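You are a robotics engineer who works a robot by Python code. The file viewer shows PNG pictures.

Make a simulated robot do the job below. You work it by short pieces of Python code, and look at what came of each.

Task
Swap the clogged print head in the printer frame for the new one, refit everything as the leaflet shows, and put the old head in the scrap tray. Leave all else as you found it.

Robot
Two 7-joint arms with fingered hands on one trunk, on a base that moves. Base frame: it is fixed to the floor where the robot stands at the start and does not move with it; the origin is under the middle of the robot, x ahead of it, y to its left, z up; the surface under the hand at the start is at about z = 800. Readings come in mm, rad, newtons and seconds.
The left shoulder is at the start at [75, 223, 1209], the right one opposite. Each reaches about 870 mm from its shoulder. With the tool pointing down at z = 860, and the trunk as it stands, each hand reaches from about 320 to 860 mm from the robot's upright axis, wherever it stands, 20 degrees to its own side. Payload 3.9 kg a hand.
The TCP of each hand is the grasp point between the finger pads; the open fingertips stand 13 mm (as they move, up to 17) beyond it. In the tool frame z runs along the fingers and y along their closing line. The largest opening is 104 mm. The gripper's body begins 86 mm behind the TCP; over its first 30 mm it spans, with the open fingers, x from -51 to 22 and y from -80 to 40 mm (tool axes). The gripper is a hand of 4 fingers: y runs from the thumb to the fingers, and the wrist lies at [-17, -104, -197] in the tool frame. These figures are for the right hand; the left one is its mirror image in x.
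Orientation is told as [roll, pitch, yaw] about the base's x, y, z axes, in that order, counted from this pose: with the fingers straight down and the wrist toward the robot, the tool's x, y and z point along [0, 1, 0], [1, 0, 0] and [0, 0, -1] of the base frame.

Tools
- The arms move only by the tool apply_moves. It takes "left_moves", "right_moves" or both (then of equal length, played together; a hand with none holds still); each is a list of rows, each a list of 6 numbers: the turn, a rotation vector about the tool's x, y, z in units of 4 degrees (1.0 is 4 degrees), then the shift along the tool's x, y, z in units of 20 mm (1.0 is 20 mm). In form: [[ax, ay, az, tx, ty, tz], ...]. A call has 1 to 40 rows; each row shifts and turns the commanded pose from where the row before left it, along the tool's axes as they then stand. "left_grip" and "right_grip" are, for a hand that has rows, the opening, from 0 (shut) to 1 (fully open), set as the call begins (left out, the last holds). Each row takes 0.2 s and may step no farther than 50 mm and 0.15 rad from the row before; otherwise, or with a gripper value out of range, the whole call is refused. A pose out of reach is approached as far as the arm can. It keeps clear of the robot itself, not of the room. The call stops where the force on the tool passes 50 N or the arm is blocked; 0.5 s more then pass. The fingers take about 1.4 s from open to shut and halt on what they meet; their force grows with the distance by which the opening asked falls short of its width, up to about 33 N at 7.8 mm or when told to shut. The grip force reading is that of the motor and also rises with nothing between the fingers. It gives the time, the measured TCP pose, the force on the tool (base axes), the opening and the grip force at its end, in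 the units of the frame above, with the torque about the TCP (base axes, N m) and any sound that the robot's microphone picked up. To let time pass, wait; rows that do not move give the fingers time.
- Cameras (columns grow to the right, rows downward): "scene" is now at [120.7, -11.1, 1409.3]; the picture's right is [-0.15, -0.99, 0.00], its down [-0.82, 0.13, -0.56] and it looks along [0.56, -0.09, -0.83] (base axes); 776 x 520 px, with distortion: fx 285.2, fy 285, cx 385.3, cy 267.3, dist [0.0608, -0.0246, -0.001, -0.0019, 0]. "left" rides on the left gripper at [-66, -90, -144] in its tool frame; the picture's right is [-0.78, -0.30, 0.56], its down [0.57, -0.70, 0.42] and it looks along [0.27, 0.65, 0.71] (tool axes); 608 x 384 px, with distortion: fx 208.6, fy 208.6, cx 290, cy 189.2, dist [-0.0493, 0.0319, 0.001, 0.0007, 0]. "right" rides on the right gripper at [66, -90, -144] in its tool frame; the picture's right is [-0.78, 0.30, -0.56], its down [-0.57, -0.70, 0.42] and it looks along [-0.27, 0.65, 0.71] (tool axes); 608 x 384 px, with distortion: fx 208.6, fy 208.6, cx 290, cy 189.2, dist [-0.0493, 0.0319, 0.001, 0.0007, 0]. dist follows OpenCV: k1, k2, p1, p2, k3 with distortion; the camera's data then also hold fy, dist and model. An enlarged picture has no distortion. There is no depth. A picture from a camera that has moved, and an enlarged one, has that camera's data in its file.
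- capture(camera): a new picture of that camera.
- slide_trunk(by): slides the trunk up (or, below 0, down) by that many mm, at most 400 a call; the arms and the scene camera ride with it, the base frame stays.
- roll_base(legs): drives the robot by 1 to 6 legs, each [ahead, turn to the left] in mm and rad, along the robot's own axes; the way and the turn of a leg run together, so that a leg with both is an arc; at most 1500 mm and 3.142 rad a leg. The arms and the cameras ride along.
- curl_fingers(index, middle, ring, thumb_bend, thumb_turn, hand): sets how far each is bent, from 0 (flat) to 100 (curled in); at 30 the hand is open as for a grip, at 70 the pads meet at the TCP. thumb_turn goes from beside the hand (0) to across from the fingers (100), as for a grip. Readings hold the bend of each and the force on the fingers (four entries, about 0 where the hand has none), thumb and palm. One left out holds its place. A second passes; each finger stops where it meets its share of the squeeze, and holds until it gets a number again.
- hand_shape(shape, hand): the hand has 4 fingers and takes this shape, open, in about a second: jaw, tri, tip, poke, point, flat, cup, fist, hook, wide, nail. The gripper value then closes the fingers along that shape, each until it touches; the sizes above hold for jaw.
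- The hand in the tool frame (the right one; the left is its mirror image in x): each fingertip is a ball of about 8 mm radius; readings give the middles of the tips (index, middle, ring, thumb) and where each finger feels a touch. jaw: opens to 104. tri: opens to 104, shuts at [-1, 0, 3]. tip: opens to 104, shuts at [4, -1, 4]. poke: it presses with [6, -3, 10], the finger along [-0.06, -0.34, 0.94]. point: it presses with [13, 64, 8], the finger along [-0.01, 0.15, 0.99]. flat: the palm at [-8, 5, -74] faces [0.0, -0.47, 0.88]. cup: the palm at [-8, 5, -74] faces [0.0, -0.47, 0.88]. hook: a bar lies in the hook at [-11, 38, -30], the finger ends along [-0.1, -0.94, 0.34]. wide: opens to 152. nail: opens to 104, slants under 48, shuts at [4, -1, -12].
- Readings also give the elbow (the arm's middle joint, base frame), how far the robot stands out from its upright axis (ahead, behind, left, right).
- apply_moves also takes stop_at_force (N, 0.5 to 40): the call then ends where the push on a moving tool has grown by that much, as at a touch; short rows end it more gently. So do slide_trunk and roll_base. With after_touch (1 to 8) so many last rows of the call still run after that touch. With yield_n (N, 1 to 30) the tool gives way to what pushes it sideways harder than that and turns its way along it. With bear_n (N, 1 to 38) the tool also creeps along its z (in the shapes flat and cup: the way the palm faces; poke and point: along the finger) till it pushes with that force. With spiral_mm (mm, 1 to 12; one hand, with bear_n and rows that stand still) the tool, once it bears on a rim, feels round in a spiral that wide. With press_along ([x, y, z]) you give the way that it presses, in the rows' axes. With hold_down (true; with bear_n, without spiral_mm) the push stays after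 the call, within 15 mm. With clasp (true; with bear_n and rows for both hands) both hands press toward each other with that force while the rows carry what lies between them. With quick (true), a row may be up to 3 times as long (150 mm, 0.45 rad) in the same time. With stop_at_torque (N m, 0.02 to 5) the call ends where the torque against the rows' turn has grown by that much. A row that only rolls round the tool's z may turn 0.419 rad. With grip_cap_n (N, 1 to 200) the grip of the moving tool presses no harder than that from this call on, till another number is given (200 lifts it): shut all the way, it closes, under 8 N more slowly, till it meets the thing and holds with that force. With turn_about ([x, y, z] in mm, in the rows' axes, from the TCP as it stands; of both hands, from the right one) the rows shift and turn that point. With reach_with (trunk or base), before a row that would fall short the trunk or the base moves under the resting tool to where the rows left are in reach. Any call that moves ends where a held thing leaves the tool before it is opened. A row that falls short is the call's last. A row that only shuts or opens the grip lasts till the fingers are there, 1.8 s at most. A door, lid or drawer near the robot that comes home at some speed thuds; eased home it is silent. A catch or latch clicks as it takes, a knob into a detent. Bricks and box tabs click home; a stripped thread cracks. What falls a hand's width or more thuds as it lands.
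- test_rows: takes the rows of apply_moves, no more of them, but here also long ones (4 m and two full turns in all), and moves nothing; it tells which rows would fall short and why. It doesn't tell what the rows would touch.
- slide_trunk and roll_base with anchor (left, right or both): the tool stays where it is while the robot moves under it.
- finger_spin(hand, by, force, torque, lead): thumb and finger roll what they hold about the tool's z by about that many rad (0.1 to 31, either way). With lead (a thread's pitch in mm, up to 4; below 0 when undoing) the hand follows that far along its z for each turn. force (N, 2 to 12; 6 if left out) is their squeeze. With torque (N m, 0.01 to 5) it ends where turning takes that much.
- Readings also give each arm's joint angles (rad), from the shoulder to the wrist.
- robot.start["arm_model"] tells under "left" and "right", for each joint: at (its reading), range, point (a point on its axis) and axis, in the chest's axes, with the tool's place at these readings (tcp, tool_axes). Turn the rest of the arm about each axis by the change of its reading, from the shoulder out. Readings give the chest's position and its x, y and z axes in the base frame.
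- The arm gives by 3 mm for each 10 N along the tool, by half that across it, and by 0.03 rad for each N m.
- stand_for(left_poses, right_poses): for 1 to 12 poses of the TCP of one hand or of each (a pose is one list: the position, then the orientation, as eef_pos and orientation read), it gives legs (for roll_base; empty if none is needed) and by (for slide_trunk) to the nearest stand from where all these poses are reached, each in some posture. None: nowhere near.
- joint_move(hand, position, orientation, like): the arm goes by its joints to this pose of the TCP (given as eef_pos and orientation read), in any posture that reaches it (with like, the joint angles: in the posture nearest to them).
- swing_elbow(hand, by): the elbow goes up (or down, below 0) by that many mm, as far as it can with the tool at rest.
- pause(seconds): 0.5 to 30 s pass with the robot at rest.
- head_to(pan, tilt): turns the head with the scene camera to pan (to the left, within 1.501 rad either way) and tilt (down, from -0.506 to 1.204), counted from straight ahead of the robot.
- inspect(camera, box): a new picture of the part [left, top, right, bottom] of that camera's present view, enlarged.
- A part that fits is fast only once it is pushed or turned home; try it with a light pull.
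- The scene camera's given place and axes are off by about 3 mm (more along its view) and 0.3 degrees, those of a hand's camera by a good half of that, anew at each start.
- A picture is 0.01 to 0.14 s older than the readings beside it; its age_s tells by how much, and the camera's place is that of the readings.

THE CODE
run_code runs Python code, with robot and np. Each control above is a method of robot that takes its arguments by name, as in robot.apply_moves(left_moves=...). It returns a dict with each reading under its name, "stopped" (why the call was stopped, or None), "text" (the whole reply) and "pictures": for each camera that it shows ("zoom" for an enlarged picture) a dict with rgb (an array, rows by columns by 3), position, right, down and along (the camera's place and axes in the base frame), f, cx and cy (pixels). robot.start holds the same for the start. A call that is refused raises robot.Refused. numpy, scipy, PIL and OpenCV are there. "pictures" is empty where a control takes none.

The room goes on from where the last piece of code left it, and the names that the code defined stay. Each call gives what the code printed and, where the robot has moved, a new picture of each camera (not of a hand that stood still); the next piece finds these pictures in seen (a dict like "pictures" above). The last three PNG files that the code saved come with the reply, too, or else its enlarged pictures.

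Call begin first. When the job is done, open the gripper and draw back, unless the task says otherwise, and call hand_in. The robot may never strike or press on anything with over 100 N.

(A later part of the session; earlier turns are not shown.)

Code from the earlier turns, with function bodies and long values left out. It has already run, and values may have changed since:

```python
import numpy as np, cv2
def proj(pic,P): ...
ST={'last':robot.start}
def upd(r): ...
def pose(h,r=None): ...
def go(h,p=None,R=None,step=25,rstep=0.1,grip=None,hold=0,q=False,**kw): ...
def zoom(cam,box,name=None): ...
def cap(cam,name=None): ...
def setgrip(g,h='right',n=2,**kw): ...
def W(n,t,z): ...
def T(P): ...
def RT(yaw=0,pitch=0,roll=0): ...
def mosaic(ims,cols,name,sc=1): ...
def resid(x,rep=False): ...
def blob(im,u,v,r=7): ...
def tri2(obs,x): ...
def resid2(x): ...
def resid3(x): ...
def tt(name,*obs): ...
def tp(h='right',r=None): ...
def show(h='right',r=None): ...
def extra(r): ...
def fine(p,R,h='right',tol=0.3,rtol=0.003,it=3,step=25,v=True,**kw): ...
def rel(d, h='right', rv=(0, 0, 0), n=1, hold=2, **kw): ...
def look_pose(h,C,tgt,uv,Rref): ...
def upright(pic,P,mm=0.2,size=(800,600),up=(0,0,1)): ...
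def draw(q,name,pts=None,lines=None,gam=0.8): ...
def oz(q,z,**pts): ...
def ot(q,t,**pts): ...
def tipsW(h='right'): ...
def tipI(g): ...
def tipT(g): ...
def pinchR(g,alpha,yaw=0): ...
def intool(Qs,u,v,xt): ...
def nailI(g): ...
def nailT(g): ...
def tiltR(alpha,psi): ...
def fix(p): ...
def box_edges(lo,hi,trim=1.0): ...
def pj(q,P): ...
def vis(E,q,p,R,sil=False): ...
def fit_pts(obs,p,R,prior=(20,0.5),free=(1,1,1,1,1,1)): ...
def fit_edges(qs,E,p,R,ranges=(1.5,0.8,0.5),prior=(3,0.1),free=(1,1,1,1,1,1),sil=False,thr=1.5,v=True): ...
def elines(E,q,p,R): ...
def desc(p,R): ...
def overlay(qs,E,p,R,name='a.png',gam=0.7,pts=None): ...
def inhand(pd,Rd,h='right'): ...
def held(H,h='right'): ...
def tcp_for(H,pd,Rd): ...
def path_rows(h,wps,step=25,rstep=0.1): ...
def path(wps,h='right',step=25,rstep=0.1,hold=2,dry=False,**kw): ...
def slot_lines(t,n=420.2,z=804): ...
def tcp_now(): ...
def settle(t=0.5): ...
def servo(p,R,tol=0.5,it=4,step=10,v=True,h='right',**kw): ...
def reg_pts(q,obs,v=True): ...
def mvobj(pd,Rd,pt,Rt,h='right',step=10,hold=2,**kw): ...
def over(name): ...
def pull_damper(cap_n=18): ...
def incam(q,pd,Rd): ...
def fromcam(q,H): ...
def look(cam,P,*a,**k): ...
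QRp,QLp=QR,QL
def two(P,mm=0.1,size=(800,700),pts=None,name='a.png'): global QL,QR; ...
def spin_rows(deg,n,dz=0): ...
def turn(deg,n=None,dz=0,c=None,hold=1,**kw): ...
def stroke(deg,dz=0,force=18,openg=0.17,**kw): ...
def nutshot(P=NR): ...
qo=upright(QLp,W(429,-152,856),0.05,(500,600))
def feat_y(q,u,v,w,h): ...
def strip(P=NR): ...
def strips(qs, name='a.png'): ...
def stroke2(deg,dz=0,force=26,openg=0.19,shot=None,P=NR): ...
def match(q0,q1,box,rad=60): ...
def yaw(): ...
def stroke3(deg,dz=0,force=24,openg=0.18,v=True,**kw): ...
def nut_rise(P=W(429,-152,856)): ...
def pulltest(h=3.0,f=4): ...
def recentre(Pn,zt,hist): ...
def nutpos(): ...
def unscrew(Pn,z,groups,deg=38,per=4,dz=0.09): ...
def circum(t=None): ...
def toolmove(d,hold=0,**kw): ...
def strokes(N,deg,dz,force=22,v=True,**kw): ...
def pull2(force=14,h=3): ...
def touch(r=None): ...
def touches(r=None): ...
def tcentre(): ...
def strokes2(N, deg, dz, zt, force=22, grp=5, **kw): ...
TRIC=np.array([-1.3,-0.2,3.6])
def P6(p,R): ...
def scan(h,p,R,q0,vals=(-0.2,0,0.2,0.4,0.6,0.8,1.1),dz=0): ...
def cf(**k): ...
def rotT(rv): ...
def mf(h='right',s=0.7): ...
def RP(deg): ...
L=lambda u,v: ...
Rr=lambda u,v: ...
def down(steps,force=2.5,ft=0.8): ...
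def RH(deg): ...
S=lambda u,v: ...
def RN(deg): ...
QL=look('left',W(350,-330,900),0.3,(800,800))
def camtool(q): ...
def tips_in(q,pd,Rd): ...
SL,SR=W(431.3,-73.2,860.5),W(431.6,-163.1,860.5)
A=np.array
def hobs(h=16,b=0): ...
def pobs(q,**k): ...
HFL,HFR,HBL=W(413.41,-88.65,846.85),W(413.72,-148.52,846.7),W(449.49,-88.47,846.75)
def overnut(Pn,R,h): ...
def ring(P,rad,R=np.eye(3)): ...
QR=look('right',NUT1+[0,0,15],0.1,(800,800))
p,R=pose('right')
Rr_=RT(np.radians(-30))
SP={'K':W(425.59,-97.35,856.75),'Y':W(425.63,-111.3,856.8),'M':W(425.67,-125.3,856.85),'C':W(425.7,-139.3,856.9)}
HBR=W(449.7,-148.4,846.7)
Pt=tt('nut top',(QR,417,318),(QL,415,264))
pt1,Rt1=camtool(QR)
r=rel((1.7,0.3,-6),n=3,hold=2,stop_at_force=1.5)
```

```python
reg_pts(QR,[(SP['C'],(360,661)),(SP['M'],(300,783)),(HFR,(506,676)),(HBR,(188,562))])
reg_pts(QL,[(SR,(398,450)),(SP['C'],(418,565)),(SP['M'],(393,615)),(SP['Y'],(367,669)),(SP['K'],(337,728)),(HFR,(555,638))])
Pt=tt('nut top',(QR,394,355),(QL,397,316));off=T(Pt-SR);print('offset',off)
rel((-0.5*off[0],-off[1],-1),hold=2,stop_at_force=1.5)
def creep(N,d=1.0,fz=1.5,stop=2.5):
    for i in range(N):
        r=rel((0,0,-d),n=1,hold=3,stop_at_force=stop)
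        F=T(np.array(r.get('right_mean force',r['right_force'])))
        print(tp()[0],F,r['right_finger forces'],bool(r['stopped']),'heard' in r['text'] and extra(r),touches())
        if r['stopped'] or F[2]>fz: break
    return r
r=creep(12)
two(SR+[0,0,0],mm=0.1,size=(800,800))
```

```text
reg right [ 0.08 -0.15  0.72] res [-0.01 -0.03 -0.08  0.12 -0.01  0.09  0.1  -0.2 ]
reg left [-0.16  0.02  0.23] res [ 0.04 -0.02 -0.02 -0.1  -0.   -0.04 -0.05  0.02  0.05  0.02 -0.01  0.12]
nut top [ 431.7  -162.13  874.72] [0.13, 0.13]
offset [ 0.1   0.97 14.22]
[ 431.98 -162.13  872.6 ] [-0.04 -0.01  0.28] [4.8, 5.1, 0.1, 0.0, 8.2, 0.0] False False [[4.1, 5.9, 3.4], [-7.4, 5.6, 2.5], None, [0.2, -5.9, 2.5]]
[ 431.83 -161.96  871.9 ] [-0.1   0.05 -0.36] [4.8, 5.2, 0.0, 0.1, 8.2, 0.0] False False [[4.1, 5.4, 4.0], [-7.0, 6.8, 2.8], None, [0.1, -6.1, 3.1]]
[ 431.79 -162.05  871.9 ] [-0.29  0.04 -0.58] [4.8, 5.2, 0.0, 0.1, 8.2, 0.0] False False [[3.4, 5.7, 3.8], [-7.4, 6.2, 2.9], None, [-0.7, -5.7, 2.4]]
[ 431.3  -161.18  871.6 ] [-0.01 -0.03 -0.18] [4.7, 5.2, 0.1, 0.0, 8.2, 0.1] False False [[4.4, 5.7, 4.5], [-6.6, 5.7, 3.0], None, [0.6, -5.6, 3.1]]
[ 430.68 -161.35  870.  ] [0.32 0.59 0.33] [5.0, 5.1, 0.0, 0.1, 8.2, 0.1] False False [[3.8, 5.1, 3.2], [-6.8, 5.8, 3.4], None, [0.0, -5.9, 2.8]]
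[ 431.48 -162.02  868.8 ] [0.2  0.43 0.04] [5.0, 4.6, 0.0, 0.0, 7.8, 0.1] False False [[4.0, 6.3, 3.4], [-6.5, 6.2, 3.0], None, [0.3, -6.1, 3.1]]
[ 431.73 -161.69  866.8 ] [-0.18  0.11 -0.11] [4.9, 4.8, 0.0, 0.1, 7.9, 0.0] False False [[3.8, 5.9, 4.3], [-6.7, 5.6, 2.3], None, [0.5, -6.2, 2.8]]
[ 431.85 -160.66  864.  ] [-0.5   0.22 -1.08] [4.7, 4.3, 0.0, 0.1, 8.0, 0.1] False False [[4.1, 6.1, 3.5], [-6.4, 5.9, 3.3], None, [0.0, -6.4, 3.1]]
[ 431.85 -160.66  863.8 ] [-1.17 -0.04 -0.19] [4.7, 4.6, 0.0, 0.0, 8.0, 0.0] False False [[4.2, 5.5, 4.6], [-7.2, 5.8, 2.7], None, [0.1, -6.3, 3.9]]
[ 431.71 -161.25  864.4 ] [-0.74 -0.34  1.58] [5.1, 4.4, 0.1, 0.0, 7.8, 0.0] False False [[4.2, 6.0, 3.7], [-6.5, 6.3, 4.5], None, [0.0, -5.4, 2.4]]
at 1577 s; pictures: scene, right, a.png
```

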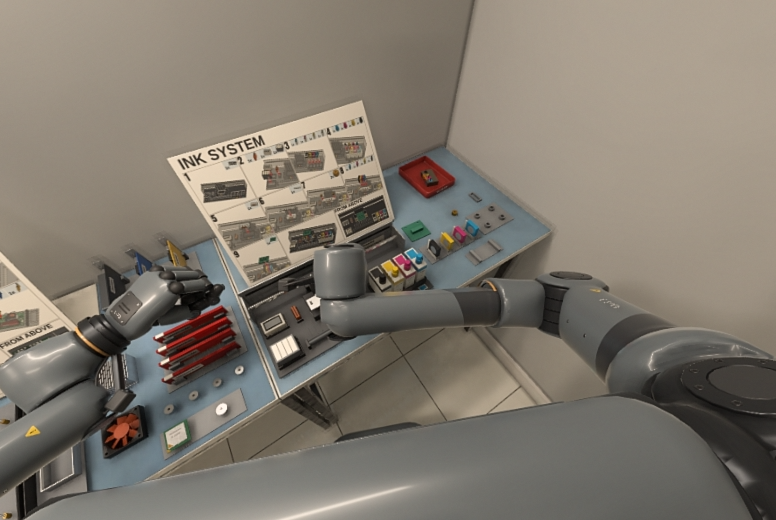

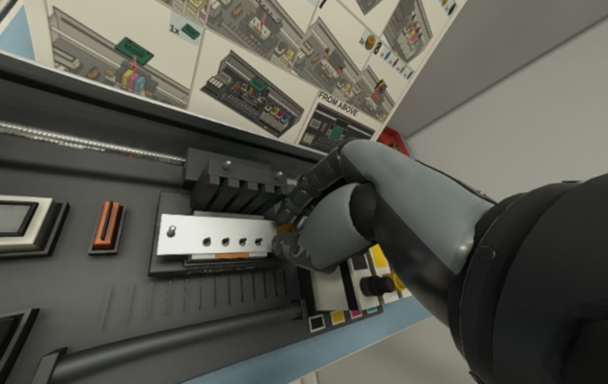

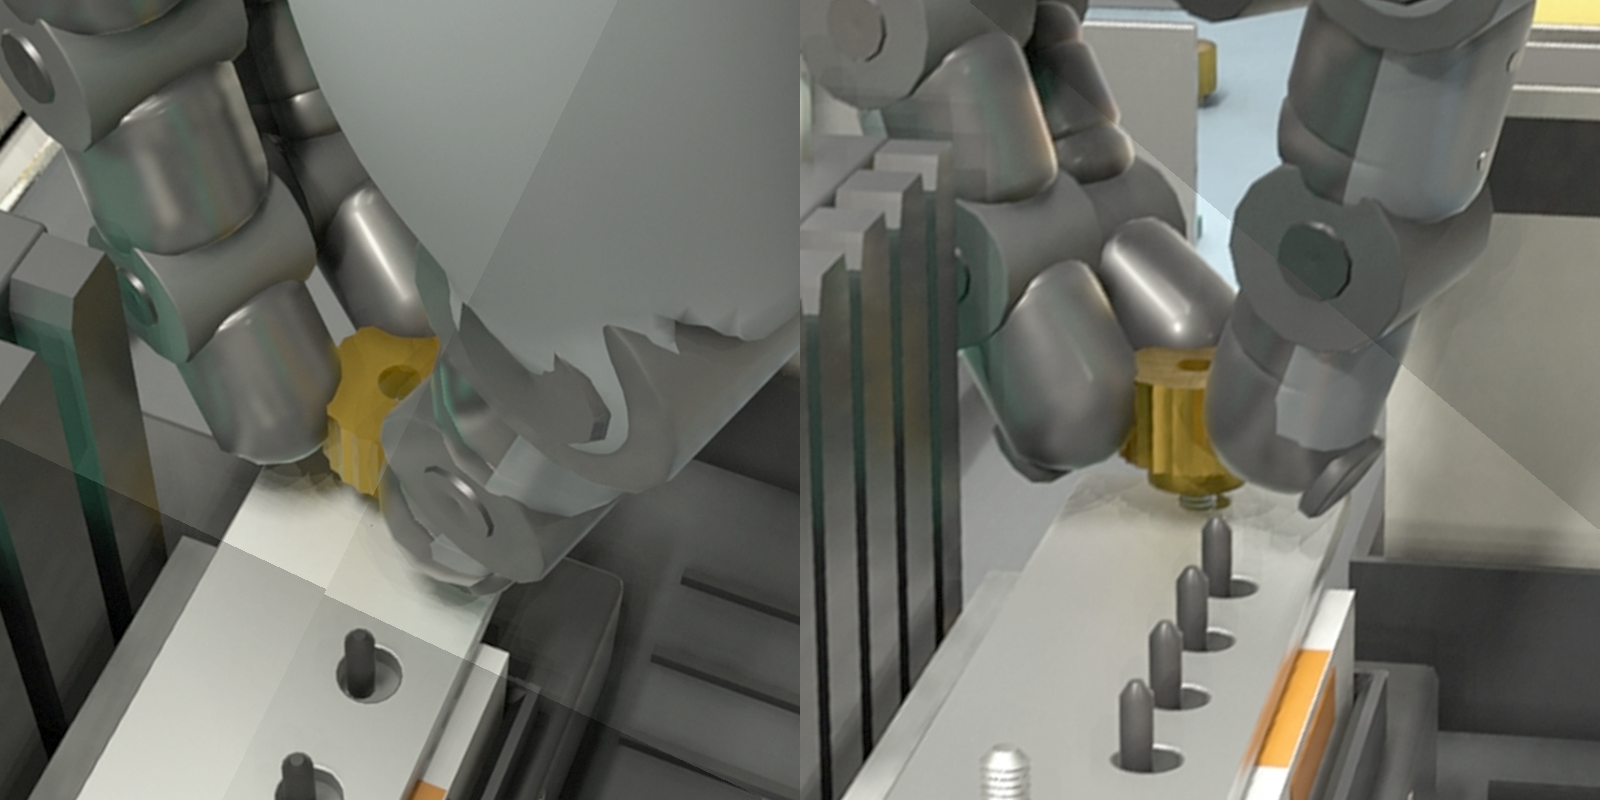

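```python
def nutview(P,name=None):
    return look('left',P,0.05,(500,500))
V0=nutview(W(429,-155,856))
r=turn(-24,dz=-0.4,c=(-1.5,0.8),hold=2,stop_at_torque=0.2);show();print(touches(),tcentre())
r=setgrip(0.17,n=1);toolmove([-0.2,0.9,0])
for i in range(4):
    r=stroke3(-37,dz=-0.06,force=16,openg=0.17,stop_at_torque=0.25);print(touches(),tcentre())
    if r['stopped']: break
V1=nutview(W(429,-155,856))
mosaic([draw(q,'a.png') for q in(V0,V1)],2,'a.png')
```

```text
right ntz [ 432.24 -161.26  864.4 ] ori [0.003, 0.001, -0.943] F [3.13 1.69 0.6 ] Tq [-0.03 -0.03  0.05] gap 7.0 gf 9.9 ff [6.8, 3.7, 0.1, 0.0, 7.6, 0.1] stop None | right joints allow a turn about the tool's z of: [0.0, -5.061]
[[3.4, 5.9, 4.4], [-6.6, 6.9, 3.7], None, [0.0, -6.1, 2.7]] [-2.14  0.99]
t 1585 ntz [ 431.75 -162.14  863.  ] yaw -54.4 F [-0.34  0.47 -0.5 ] Tz 0.02 gap 6.6 gf 11.2 None False
[[3.7, 6.7, 4.2], [-8.0, 5.0, 2.8], None, [0.8, -7.1, 2.4]] [-1.38  0.56]
t 1590 ntz [ 433.16 -162.42  862.6 ] yaw -54.2 F [2.06 3.25 0.3 ] Tz 0.0 gap 5.1 gf 16.1 None False
[[3.4, 5.8, 4.1], [-7.0, 6.2, 3.6], None, [-0.6, -6.8, 2.9]] [-2.01  0.58]
t 1595 ntz [ 433.6 -158.9  862.8] yaw -54.1 F [ 0.73  4.7  -0.6 ] Tz 0.0 gap 5.5 gf 15.4 None False
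[[3.5, 6.4, 2.7], [-9.2, 7.1, 4.1], None, [-2.1, -6.6, 3.7]] [-3.14  1.55]
t 1601 ntz [ 432.9  -161.76  863.4 ] yaw -54.5 F [ 0.27  4.13 -0.4 ] Tz 0.04 gap 4.0 gf 16.1 None False
[[4.1, 5.2, 4.0], [-7.1, 5.5, 2.9], None, [-1.0, -6.5, 3.2]] [-1.62  0.73]
at 1601 s; pictures: scene, right, a.png
```

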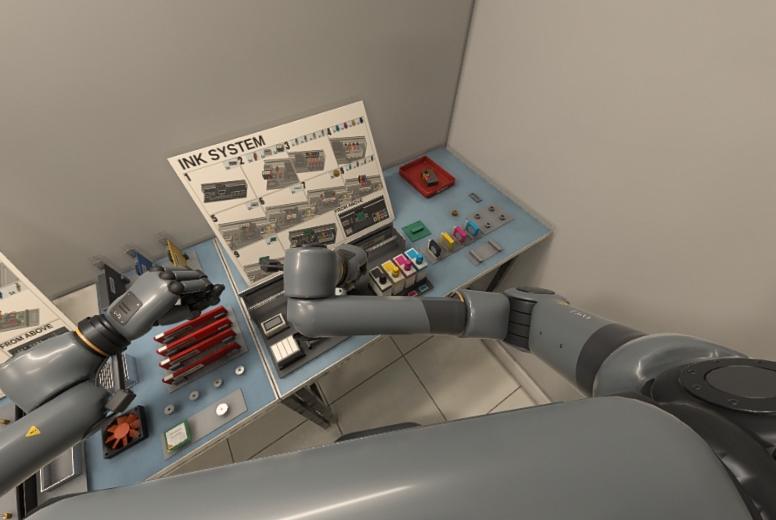

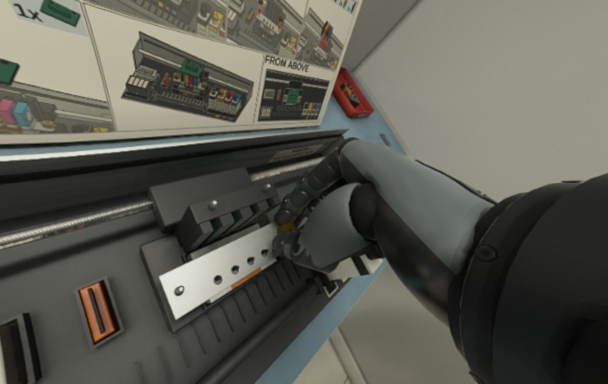

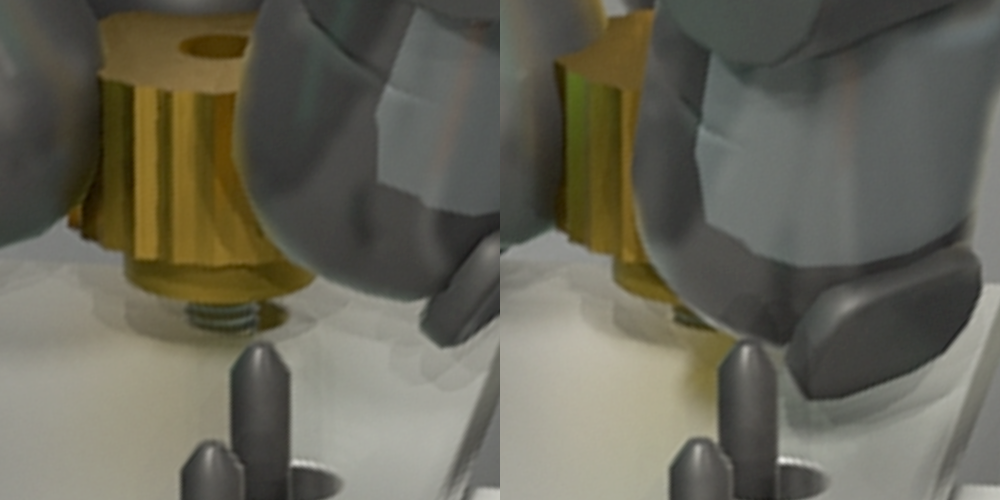

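```python
def stroke4(deg,push=1.0,force=14,openg=0.17,dz=0,v=True,**kw):
    c=[float(TRIC[0]),float(TRIC[1]),0.]
    n=int(np.ceil(abs(deg)/8.4))
    r=upd(robot.apply_moves(right_moves=[[0]*6]+spin_rows(-deg,n,ST.get('push',0)),right_grip=openg,turn_about=c));ST['push']=0
    if r['stopped']: show();return r
    n=int(np.ceil(abs(deg)/6))
    r=upd(robot.apply_moves(right_moves=[[0]*6]*2+[[0,0,0,0,0,push/20]]+spin_rows(deg,n,dz),right_grip=0.0,grip_cap_n=force,turn_about=c,**kw));ST['push']=push
    p,o=tp()
    if v: print('t %.0f'%r['time_s'],'ntz',p,'yaw %.1f'%np.degrees(o[2]),'F',T(np.array(r['right_force'])),'Tz',r['right_wrist_torque'][2],'gap',r['right_finger_gap'],'ff',r['right_finger forces'],r['stopped'],'heard' in r['text'] and r['text'].split('heard')[1][:30],tcentre())
    return r
ST['push']=0
r=setgrip(0.17,n=1);rel((0,0,1.2),hold=0)
for i in range(5):
    r=stroke4(-36,push=1.5,stop_at_torque=0.25)
    if r['stopped']: break
r=setgrip(0.17,n=1);r=turn(30,dz=1.5);ST['push']=0
V2=nutview(W(429,-155,856))
mosaic([draw(q,'a.png') for q in(V0,V2)],2,'a.png')
```

```text
t 1607 ntz [ 433.36 -161.96  864.1 ] yaw -54.4 F [0.85 1.7  2.5 ] Tz 0.01 gap 4.9 ff [8.1, 7.1, 0.0, 0.1, 14.0, 0.0] None False [-1.16  1.37]
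t 1612 ntz [ 431.58 -162.28  864.6 ] yaw -54.2 F [1.78 1.08 1.  ] Tz 0.02 gap 6.0 ff [8.4, 7.0, 0.0, 0.1, 13.0, 0.0] None False [-2.04  0.58]
t 1617 ntz [ 432.96 -162.12  864.  ] yaw -54.4 F [0.8  0.09 0.8 ] Tz 0.06 gap 5.1 ff [9.1, 7.8, 0.0, 0.0, 13.1, 0.1] None False [-2.04 -0.31]
t 1622 ntz [ 432.88 -160.56  864.2 ] yaw -54.5 F [-0.07 -0.41  0.8 ] Tz 0.01 gap 7.2 ff [6.6, 7.4, 0.0, 0.0, 11.8, 0.0] None False [-1.5   0.34]
t 1628 ntz [ 433.16 -161.66  865.1 ] yaw -54.3 F [-0.16  1.38  1.1 ] Tz 0.0 gap 6.0 ff [7.9, 6.3, 0.1, 0.1, 12.5, 0.0] None False [-1.69  0.55]
at 1631 s; pictures: scene, right, a.png
```

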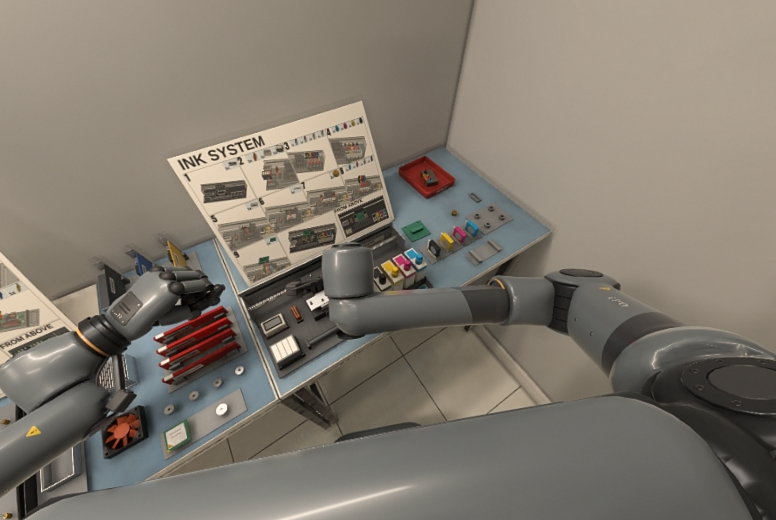

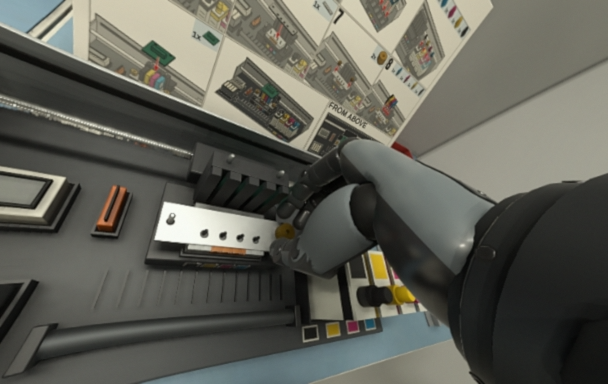

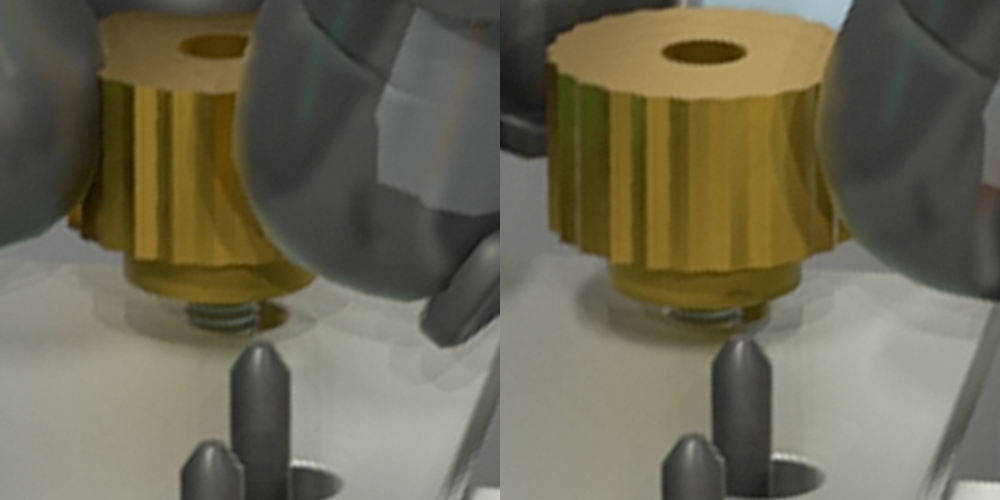

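```python
import time
def run4(N,deg,zt,force=16,push=0.6,grp=4,tq=0.25,cen=(-1.6,0.4)):
    cs=[];zs=[];log=[];dz=-abs(deg)/360*0.7*0.9
    for i in range(N):
        r=stroke4(deg,push=push,force=force,dz=dz,v=False,stop_at_torque=tq);zt+=dz;c=tcentre()
        if c is not None: cs.append(c)
        zs.append(tp()[0][2]-zt);F=r['right_force']
        log.append('%.2f/%.0f/%.0f%s'%(r['right_wrist_torque'][2],np.hypot(F[0],F[1]),F[2],'R' if touches()[2] else ''))
        if r['stopped'] or r['right_finger_gap']<0.5 or 'heard' in r['text']:
            show();break
        if (i+1)%grp==0:
            e=np.mean(cs,0)-cen if cs else np.zeros(2);ez=np.mean(zs)
            print(i+1,'yaw %.1f'%yaw(),'centre err',e,'z err %.1f'%ez,' '.join(log));cs=[];zs=[];log=[]
            if np.linalg.norm(e)>0.8 or abs(ez)>0.6:
                setgrip(0.17,n=1);toolmove([0.7*e[0],0.7*e[1],0.7*ez])
    if log: print(' '.join(log))
    return r,zt
t0=time.time()
r=setgrip(0.0,n=2,grip_cap_n=16);r=turn(-29,stop_at_torque=0.25)
r,zt=run4(12,-37,864.2)
print(time.time()-t0)
if not r['stopped']: r,zt=run4(12,-37,zt)
r=setgrip(0.17,n=1);r=turn(30,dz=ST['push']);ST['push']=0
V3=nutview(W(429,-155,856))
mosaic([draw(q,'a.png') for q in(V2,V3)],2,'a.png');print(zt)
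```

```text
4 yaw -53.4 centre err [-0.1   0.84] z err 0.6 0.05/3/0 0.01/3/-0 0.02/4/0 0.03/3/-0
8 yaw -53.3 centre err [ 0.12 -0.1 ] z err 0.1 0.02/1/-1 0.01/3/-0 0.03/2/0 0.03/1/0
12 yaw -53.6 centre err [-0.03  0.11] z err -0.1 0.02/3/-1 -0.06/3/-0 0.03/1/1 0.00/2/-0
66.99050664901733
4 yaw -53.5 centre err [ 0.06 -0.53] z err -0.7 -0.01/3/2 0.01/2/0 0.01/1/0 0.03/2/1
8 yaw -53.9 centre err [-0.05  0.6 ] z err -0.7 0.00/2/0 0.04/2/-1 0.02/4/0 0.01/3/0
12 yaw -53.8 centre err [0.42 0.36] z err 0.4 -0.02/2/1 0.04/2/-0 0.05/3/0 0.07/4/1
862.646
at 1772 s; pictures: scene, a.png
```

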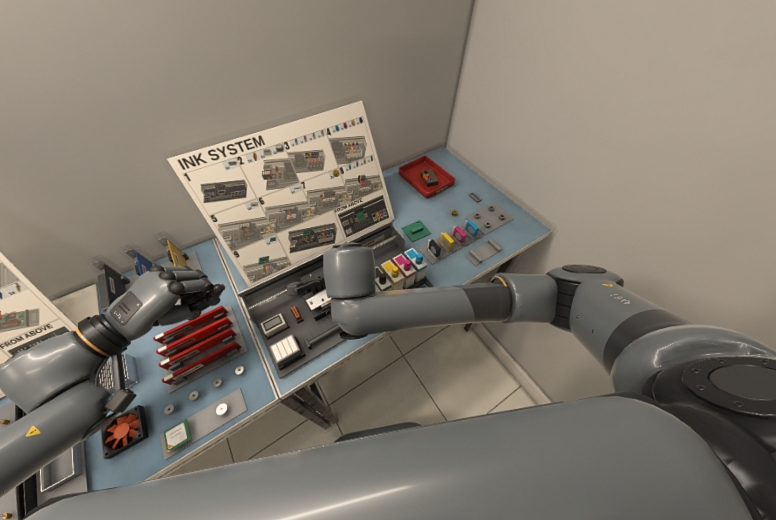

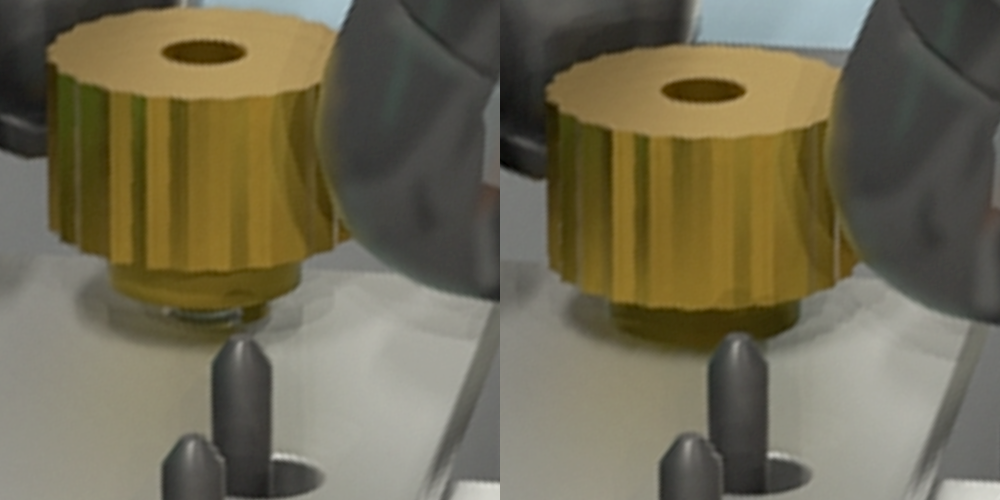

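```python
def tighten(total,stepd=6,force=20,tmax=0.2):
    r=setgrip(0.0,n=3,grip_cap_n=force);out=['%.2f'%r['right_wrist_torque'][2]]
    for i in range(int(round(total/stepd))):
        r=turn(-stepd,n=2,hold=2,stop_at_torque=0.3);tz=r['right_wrist_torque'][2];out.append('%.2f'%tz)
        if r['stopped'] or tz>tmax or 'heard' in r['text']: print(extra(r));break
    print('yaw %.1f'%yaw(),' '.join(out),'F',T(np.array(r['right_force'])),'gap',r['right_finger_gap'],r['right_finger forces'],touches());return r
r=tighten(30)
r=setgrip(0.17,n=1);r=turn(-17-yaw())
r=tighten(36)
r=setgrip(0.17,n=1);r=turn(-23-yaw())
V4=nutview(W(429,-155,856))
mosaic([draw(q,'a.png') for q in(V3,V4)],2,'a.png')
```

```text
yaw -54.1 -0.01 -0.02 0.03 0.05 0.00 0.04 F [-0.79  3.94  0.7 ] gap 6.4 [11.4, 6.8, 0.0, 0.0, 17.3, 0.0] [[4.1, 4.3, 3.3], [-7.0, 5.3, 3.8], None, [-1.4, -7.5, 3.0]]
yaw -52.6 0.00 0.05 0.03 0.06 0.05 0.05 0.07 F [-2.03  2.85  0.4 ] gap 5.6 [10.3, 9.8, 0.1, 0.0, 19.0, 0.0] [[4.0, 6.5, 3.0], [-7.5, 3.5, 3.3], None, [-0.1, -7.3, 2.0]]
at 1791 s; pictures: scene, a.png
```

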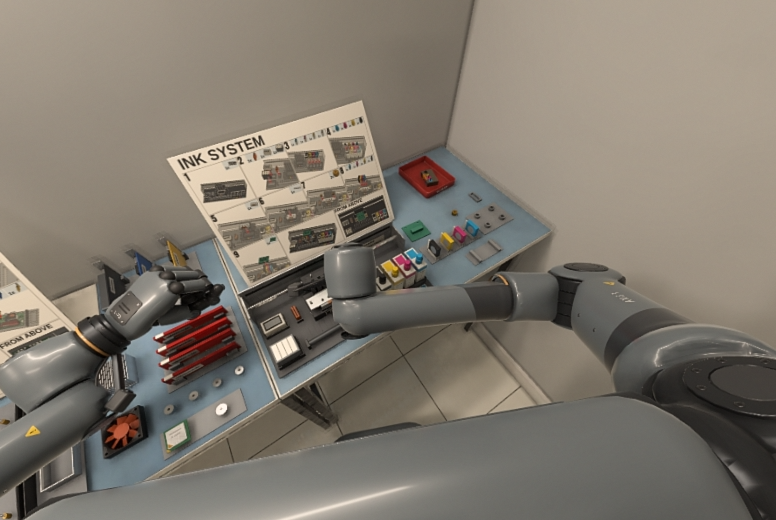

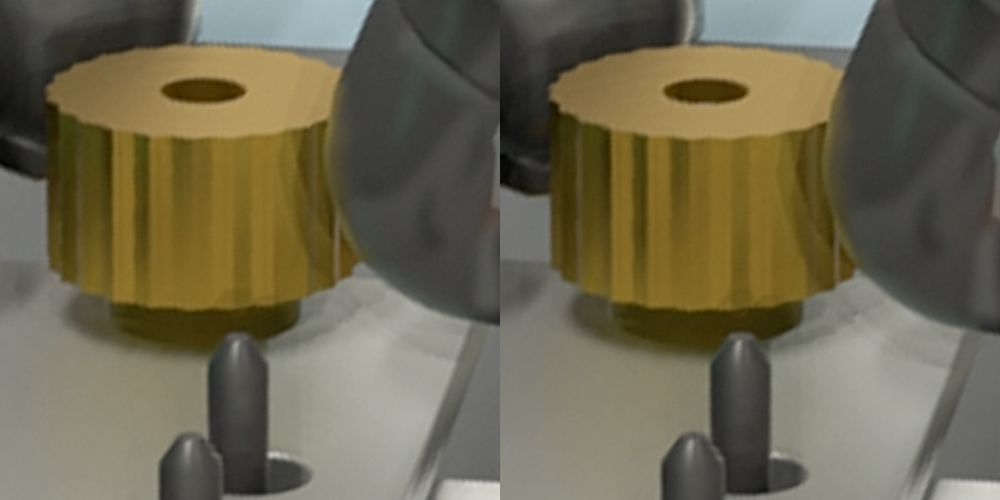

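```python
def nutcam(P,mm=0.04,size=(420,330)):
    # fixed raw zoom of the resting left camera, same warp each time
    b=cap('left');u,v=proj(b,P)[0];box=[round(u-50),round(v-32),round(u+51),round(v+32)]
    z0=zoom('left',box);z0['cam']='left';z0=fix(z0)
    def grab():
        z=dict(z0);z['rgb']=zoom('left',box)['rgb'];return upright(z,P,mm,size)['rgb']
    return grab
def lab(im,s):
    im=(255*(im/255.)**0.7).astype(np.uint8).copy();cv2.putText(im,s,(5,20),0,0.6,(255,255,255),2);return im
grab=nutcam(W(431.5,-163,856))
r=turn(-17-yaw());ims=[lab(grab(),'open')]
r=setgrip(0.0,n=3,grip_cap_n=24);ims.append(lab(grab(),'closed %.2f'%r['right_wrist_torque'][2]))
for i in range(10):
    r=turn(-3,n=1,hold=2,stop_at_torque=0.3);ims.append(lab(grab(),'%.1f  T %.2f'%(yaw(),r['right_wrist_torque'][2])))
print(touches(),r['right_finger forces'])
mosaic(ims,4,'a.png')
```

```text
[[3.8, 6.8, 3.8], [-7.1, 5.0, 4.5], None, [1.5, -6.5, 2.4]] [13.7, 11.5, 0.0, 0.1, 23.4, 0.1]
at 1801 s; pictures: scene, right, a.png
```

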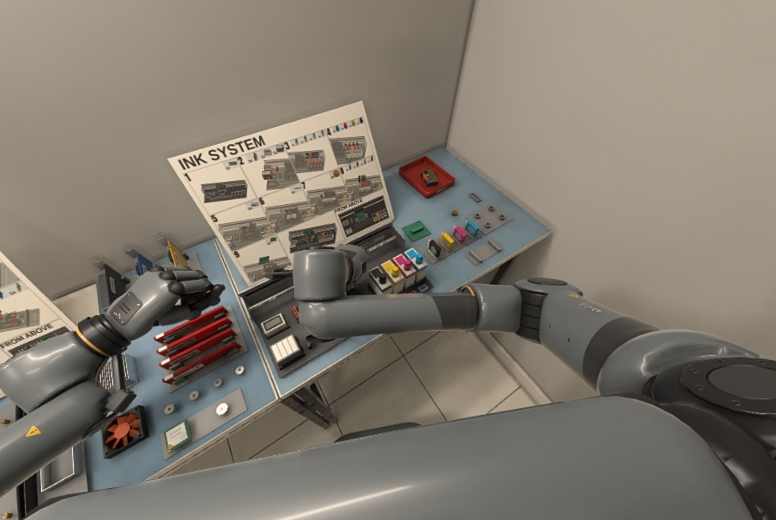

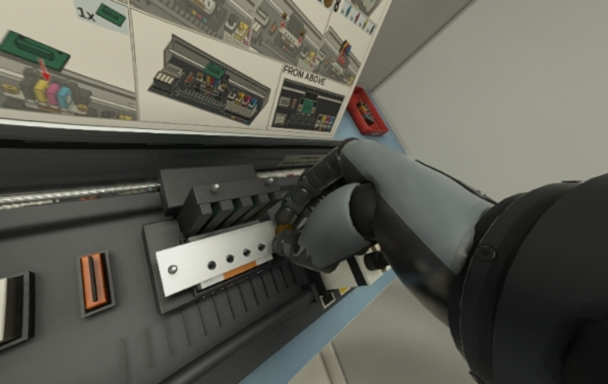

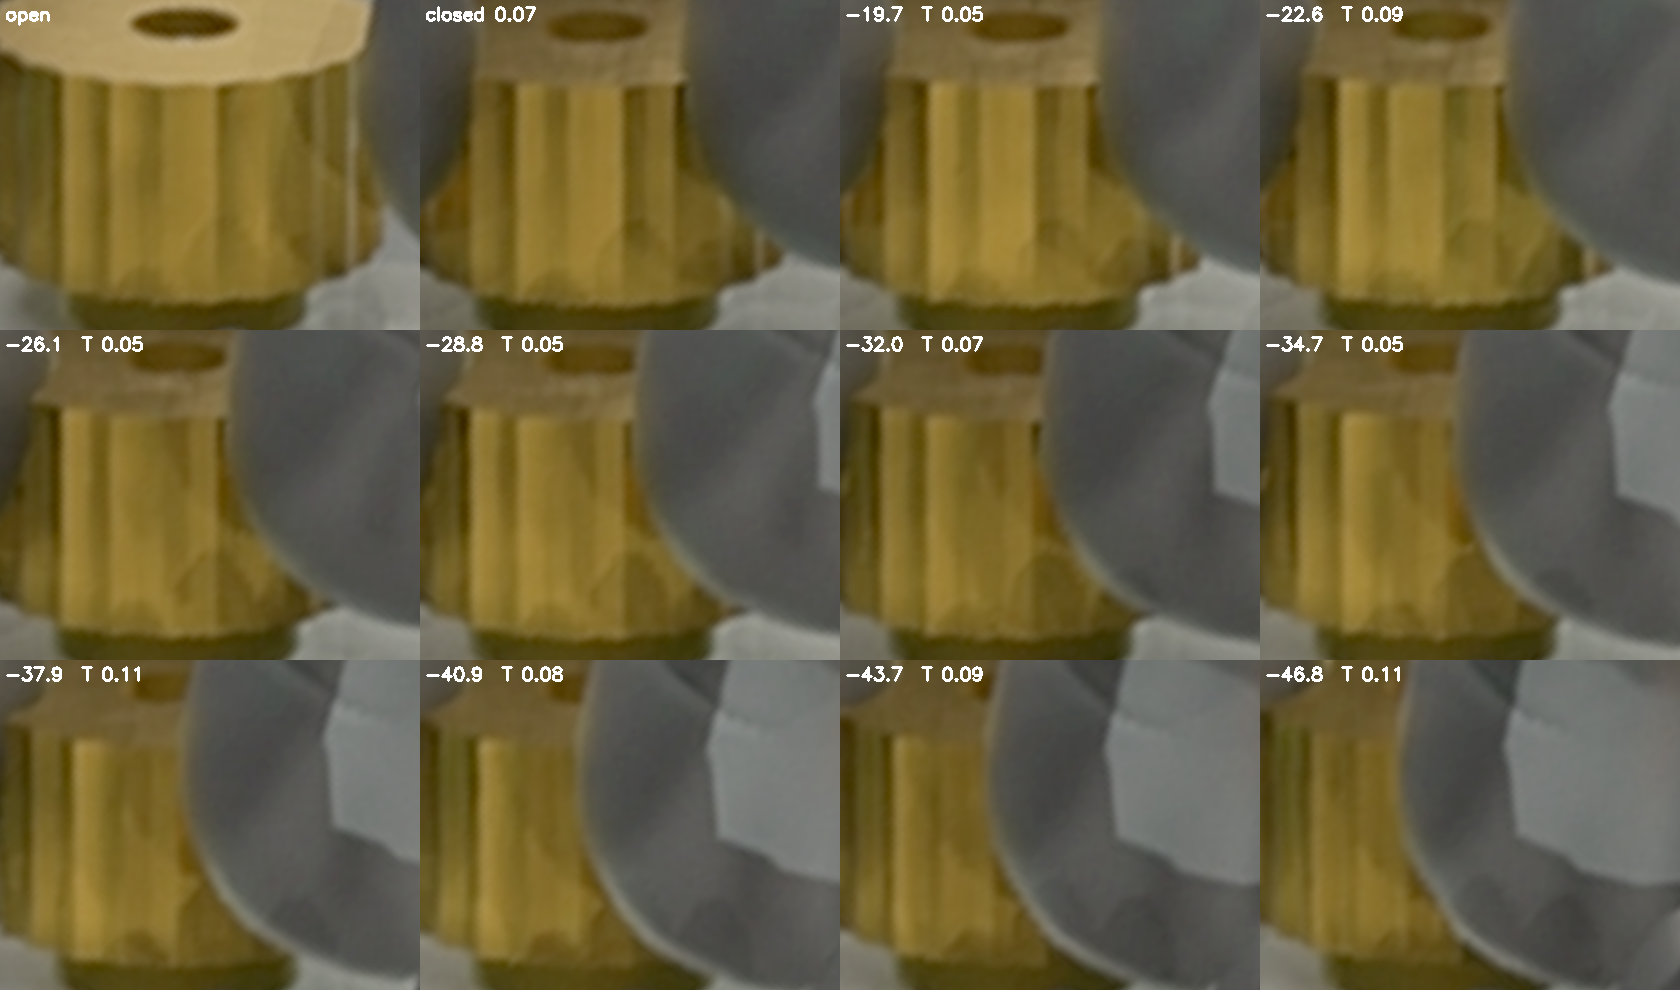

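```python
def watch(y0,N=10,st=3,force=26,tq=0.3,tmax=0.22,name='a.png'):
    r=setgrip(0.17,n=1);r=turn(y0-yaw());ims=[lab(grab(),'open')]
    r=setgrip(0.0,n=3,grip_cap_n=force);ims.append(lab(grab(),'closed %.2f'%r['right_wrist_torque'][2]))
    for i in range(N):
        r=turn(-st,n=1,hold=2,stop_at_torque=tq);tz=r['right_wrist_torque'][2];ims.append(lab(grab(),'%.1f  T %.2f'%(yaw(),tz)))
        if r['stopped'] or tz>tmax or 'heard' in r['text']: print(extra(r));break
    print(touches(),r['right_finger forces'],T(np.array(r['right_force'])))
    mosaic(ims,4,name);return r
r=watch(-17)
```

```text
[[4.5, 4.7, 3.1], [-7.7, 4.2, 6.6], None, [0.8, -6.8, 2.4]] [14.9, 10.2, 0.0, 0.0, 22.6, 0.0] [-1.24  3.92  0.3 ]
at 1813 s; pictures: scene, a.png
```

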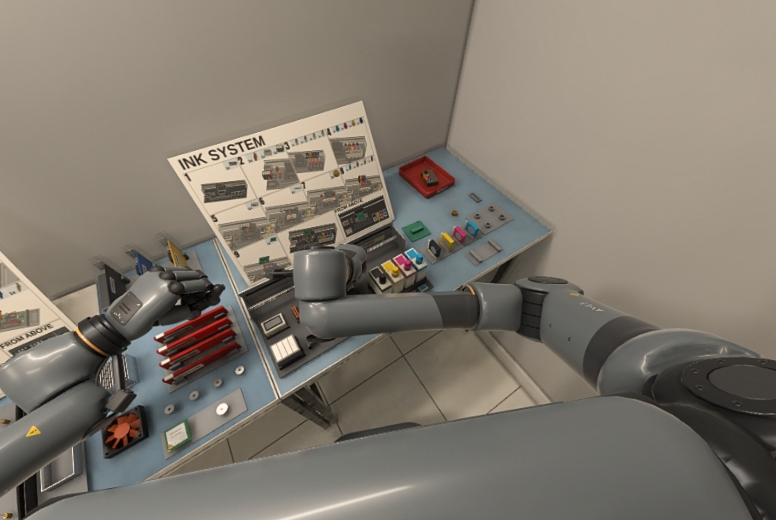

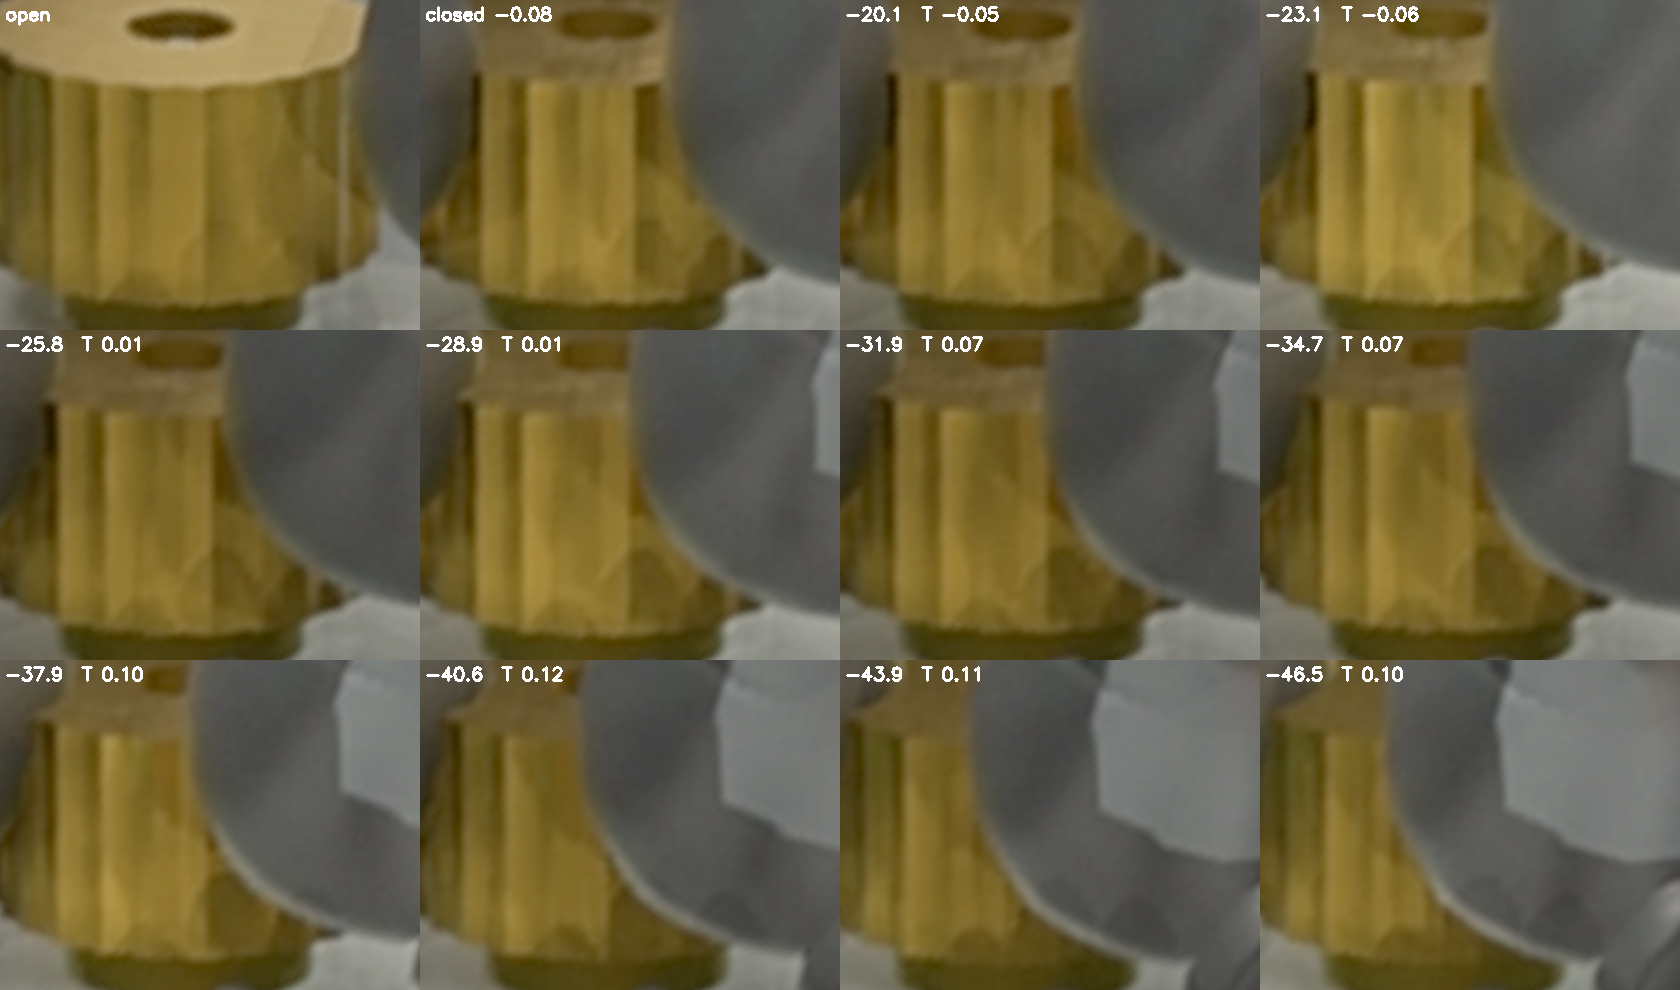

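```python
r=setgrip(0.2,n=1);r=turn(-20-yaw())
qn=look('left',W(429,-152,856),0.05,qo['rgb'].shape[1::-1])
print(T(qo['position']),T(qn['position']),qo['rgb'].shape)
mosaic([draw(q,'a.png') for q in(qo,qn)],2,'a.png')
```

```text
[370.94 190.59 974.35] [371.67 191.26 972.85] (600, 500, 3)
at 1816 s; pictures: scene, right, a.png
```

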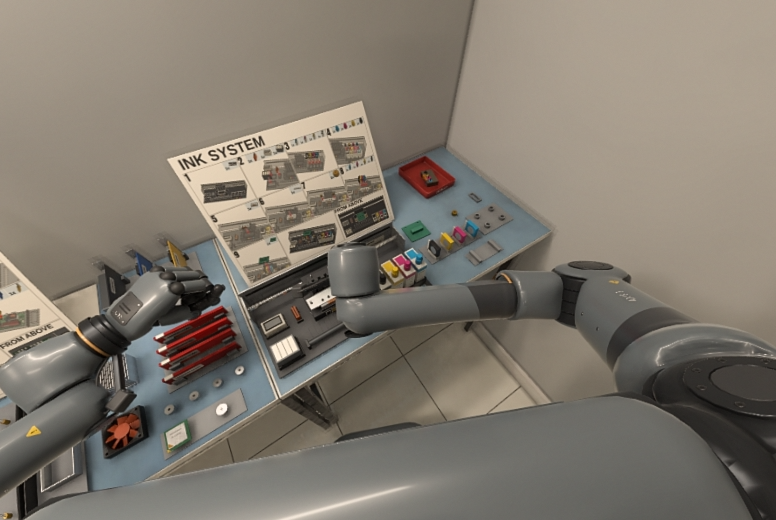

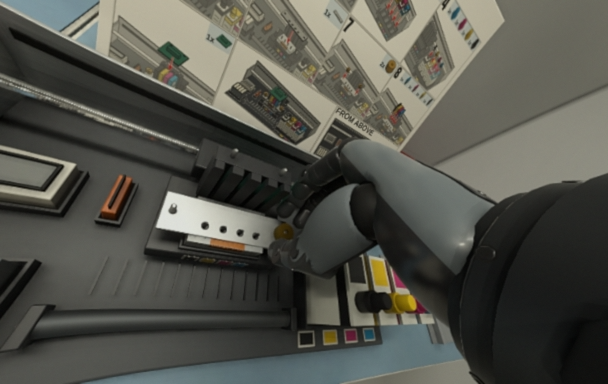

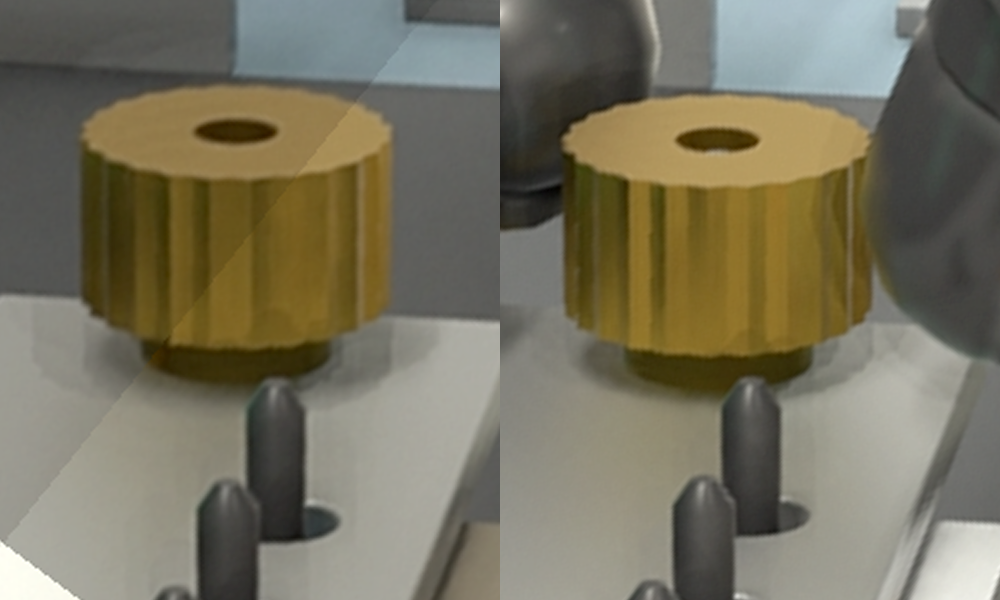

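```python
P_nutR=pose('right')
r=rel((0,0,45),n=4,hold=2,stop_at_force=2.5);show()
qn=look('left',W(431,-110,850),0.075,(800,800))
qp=upright(QLp,W(431,-110,850),0.075,(800,800))
mosaic([draw(q,'a.png') for q in(qp,qn)],2,'a.png')
QR=look('right',W(431,-118,850),0.1,(1300,700),name='b.png')
```

```text
right ntz [ 432.1  -161.09  908.8 ] ori [-0.001, -0.005, -0.353] F [-0.43  0.51  0.2 ] Tq [ 0.01  0.02 -0.03] gap 18.7 gf 0.1 ff [0.0, 0.0, 0.0, 0.0, 0.1, 0.0] stop None | right joints allow a turn about the tool's z of: [0.524, -4.538]
at 1818 s; pictures: scene, right, a.png, b.png
```

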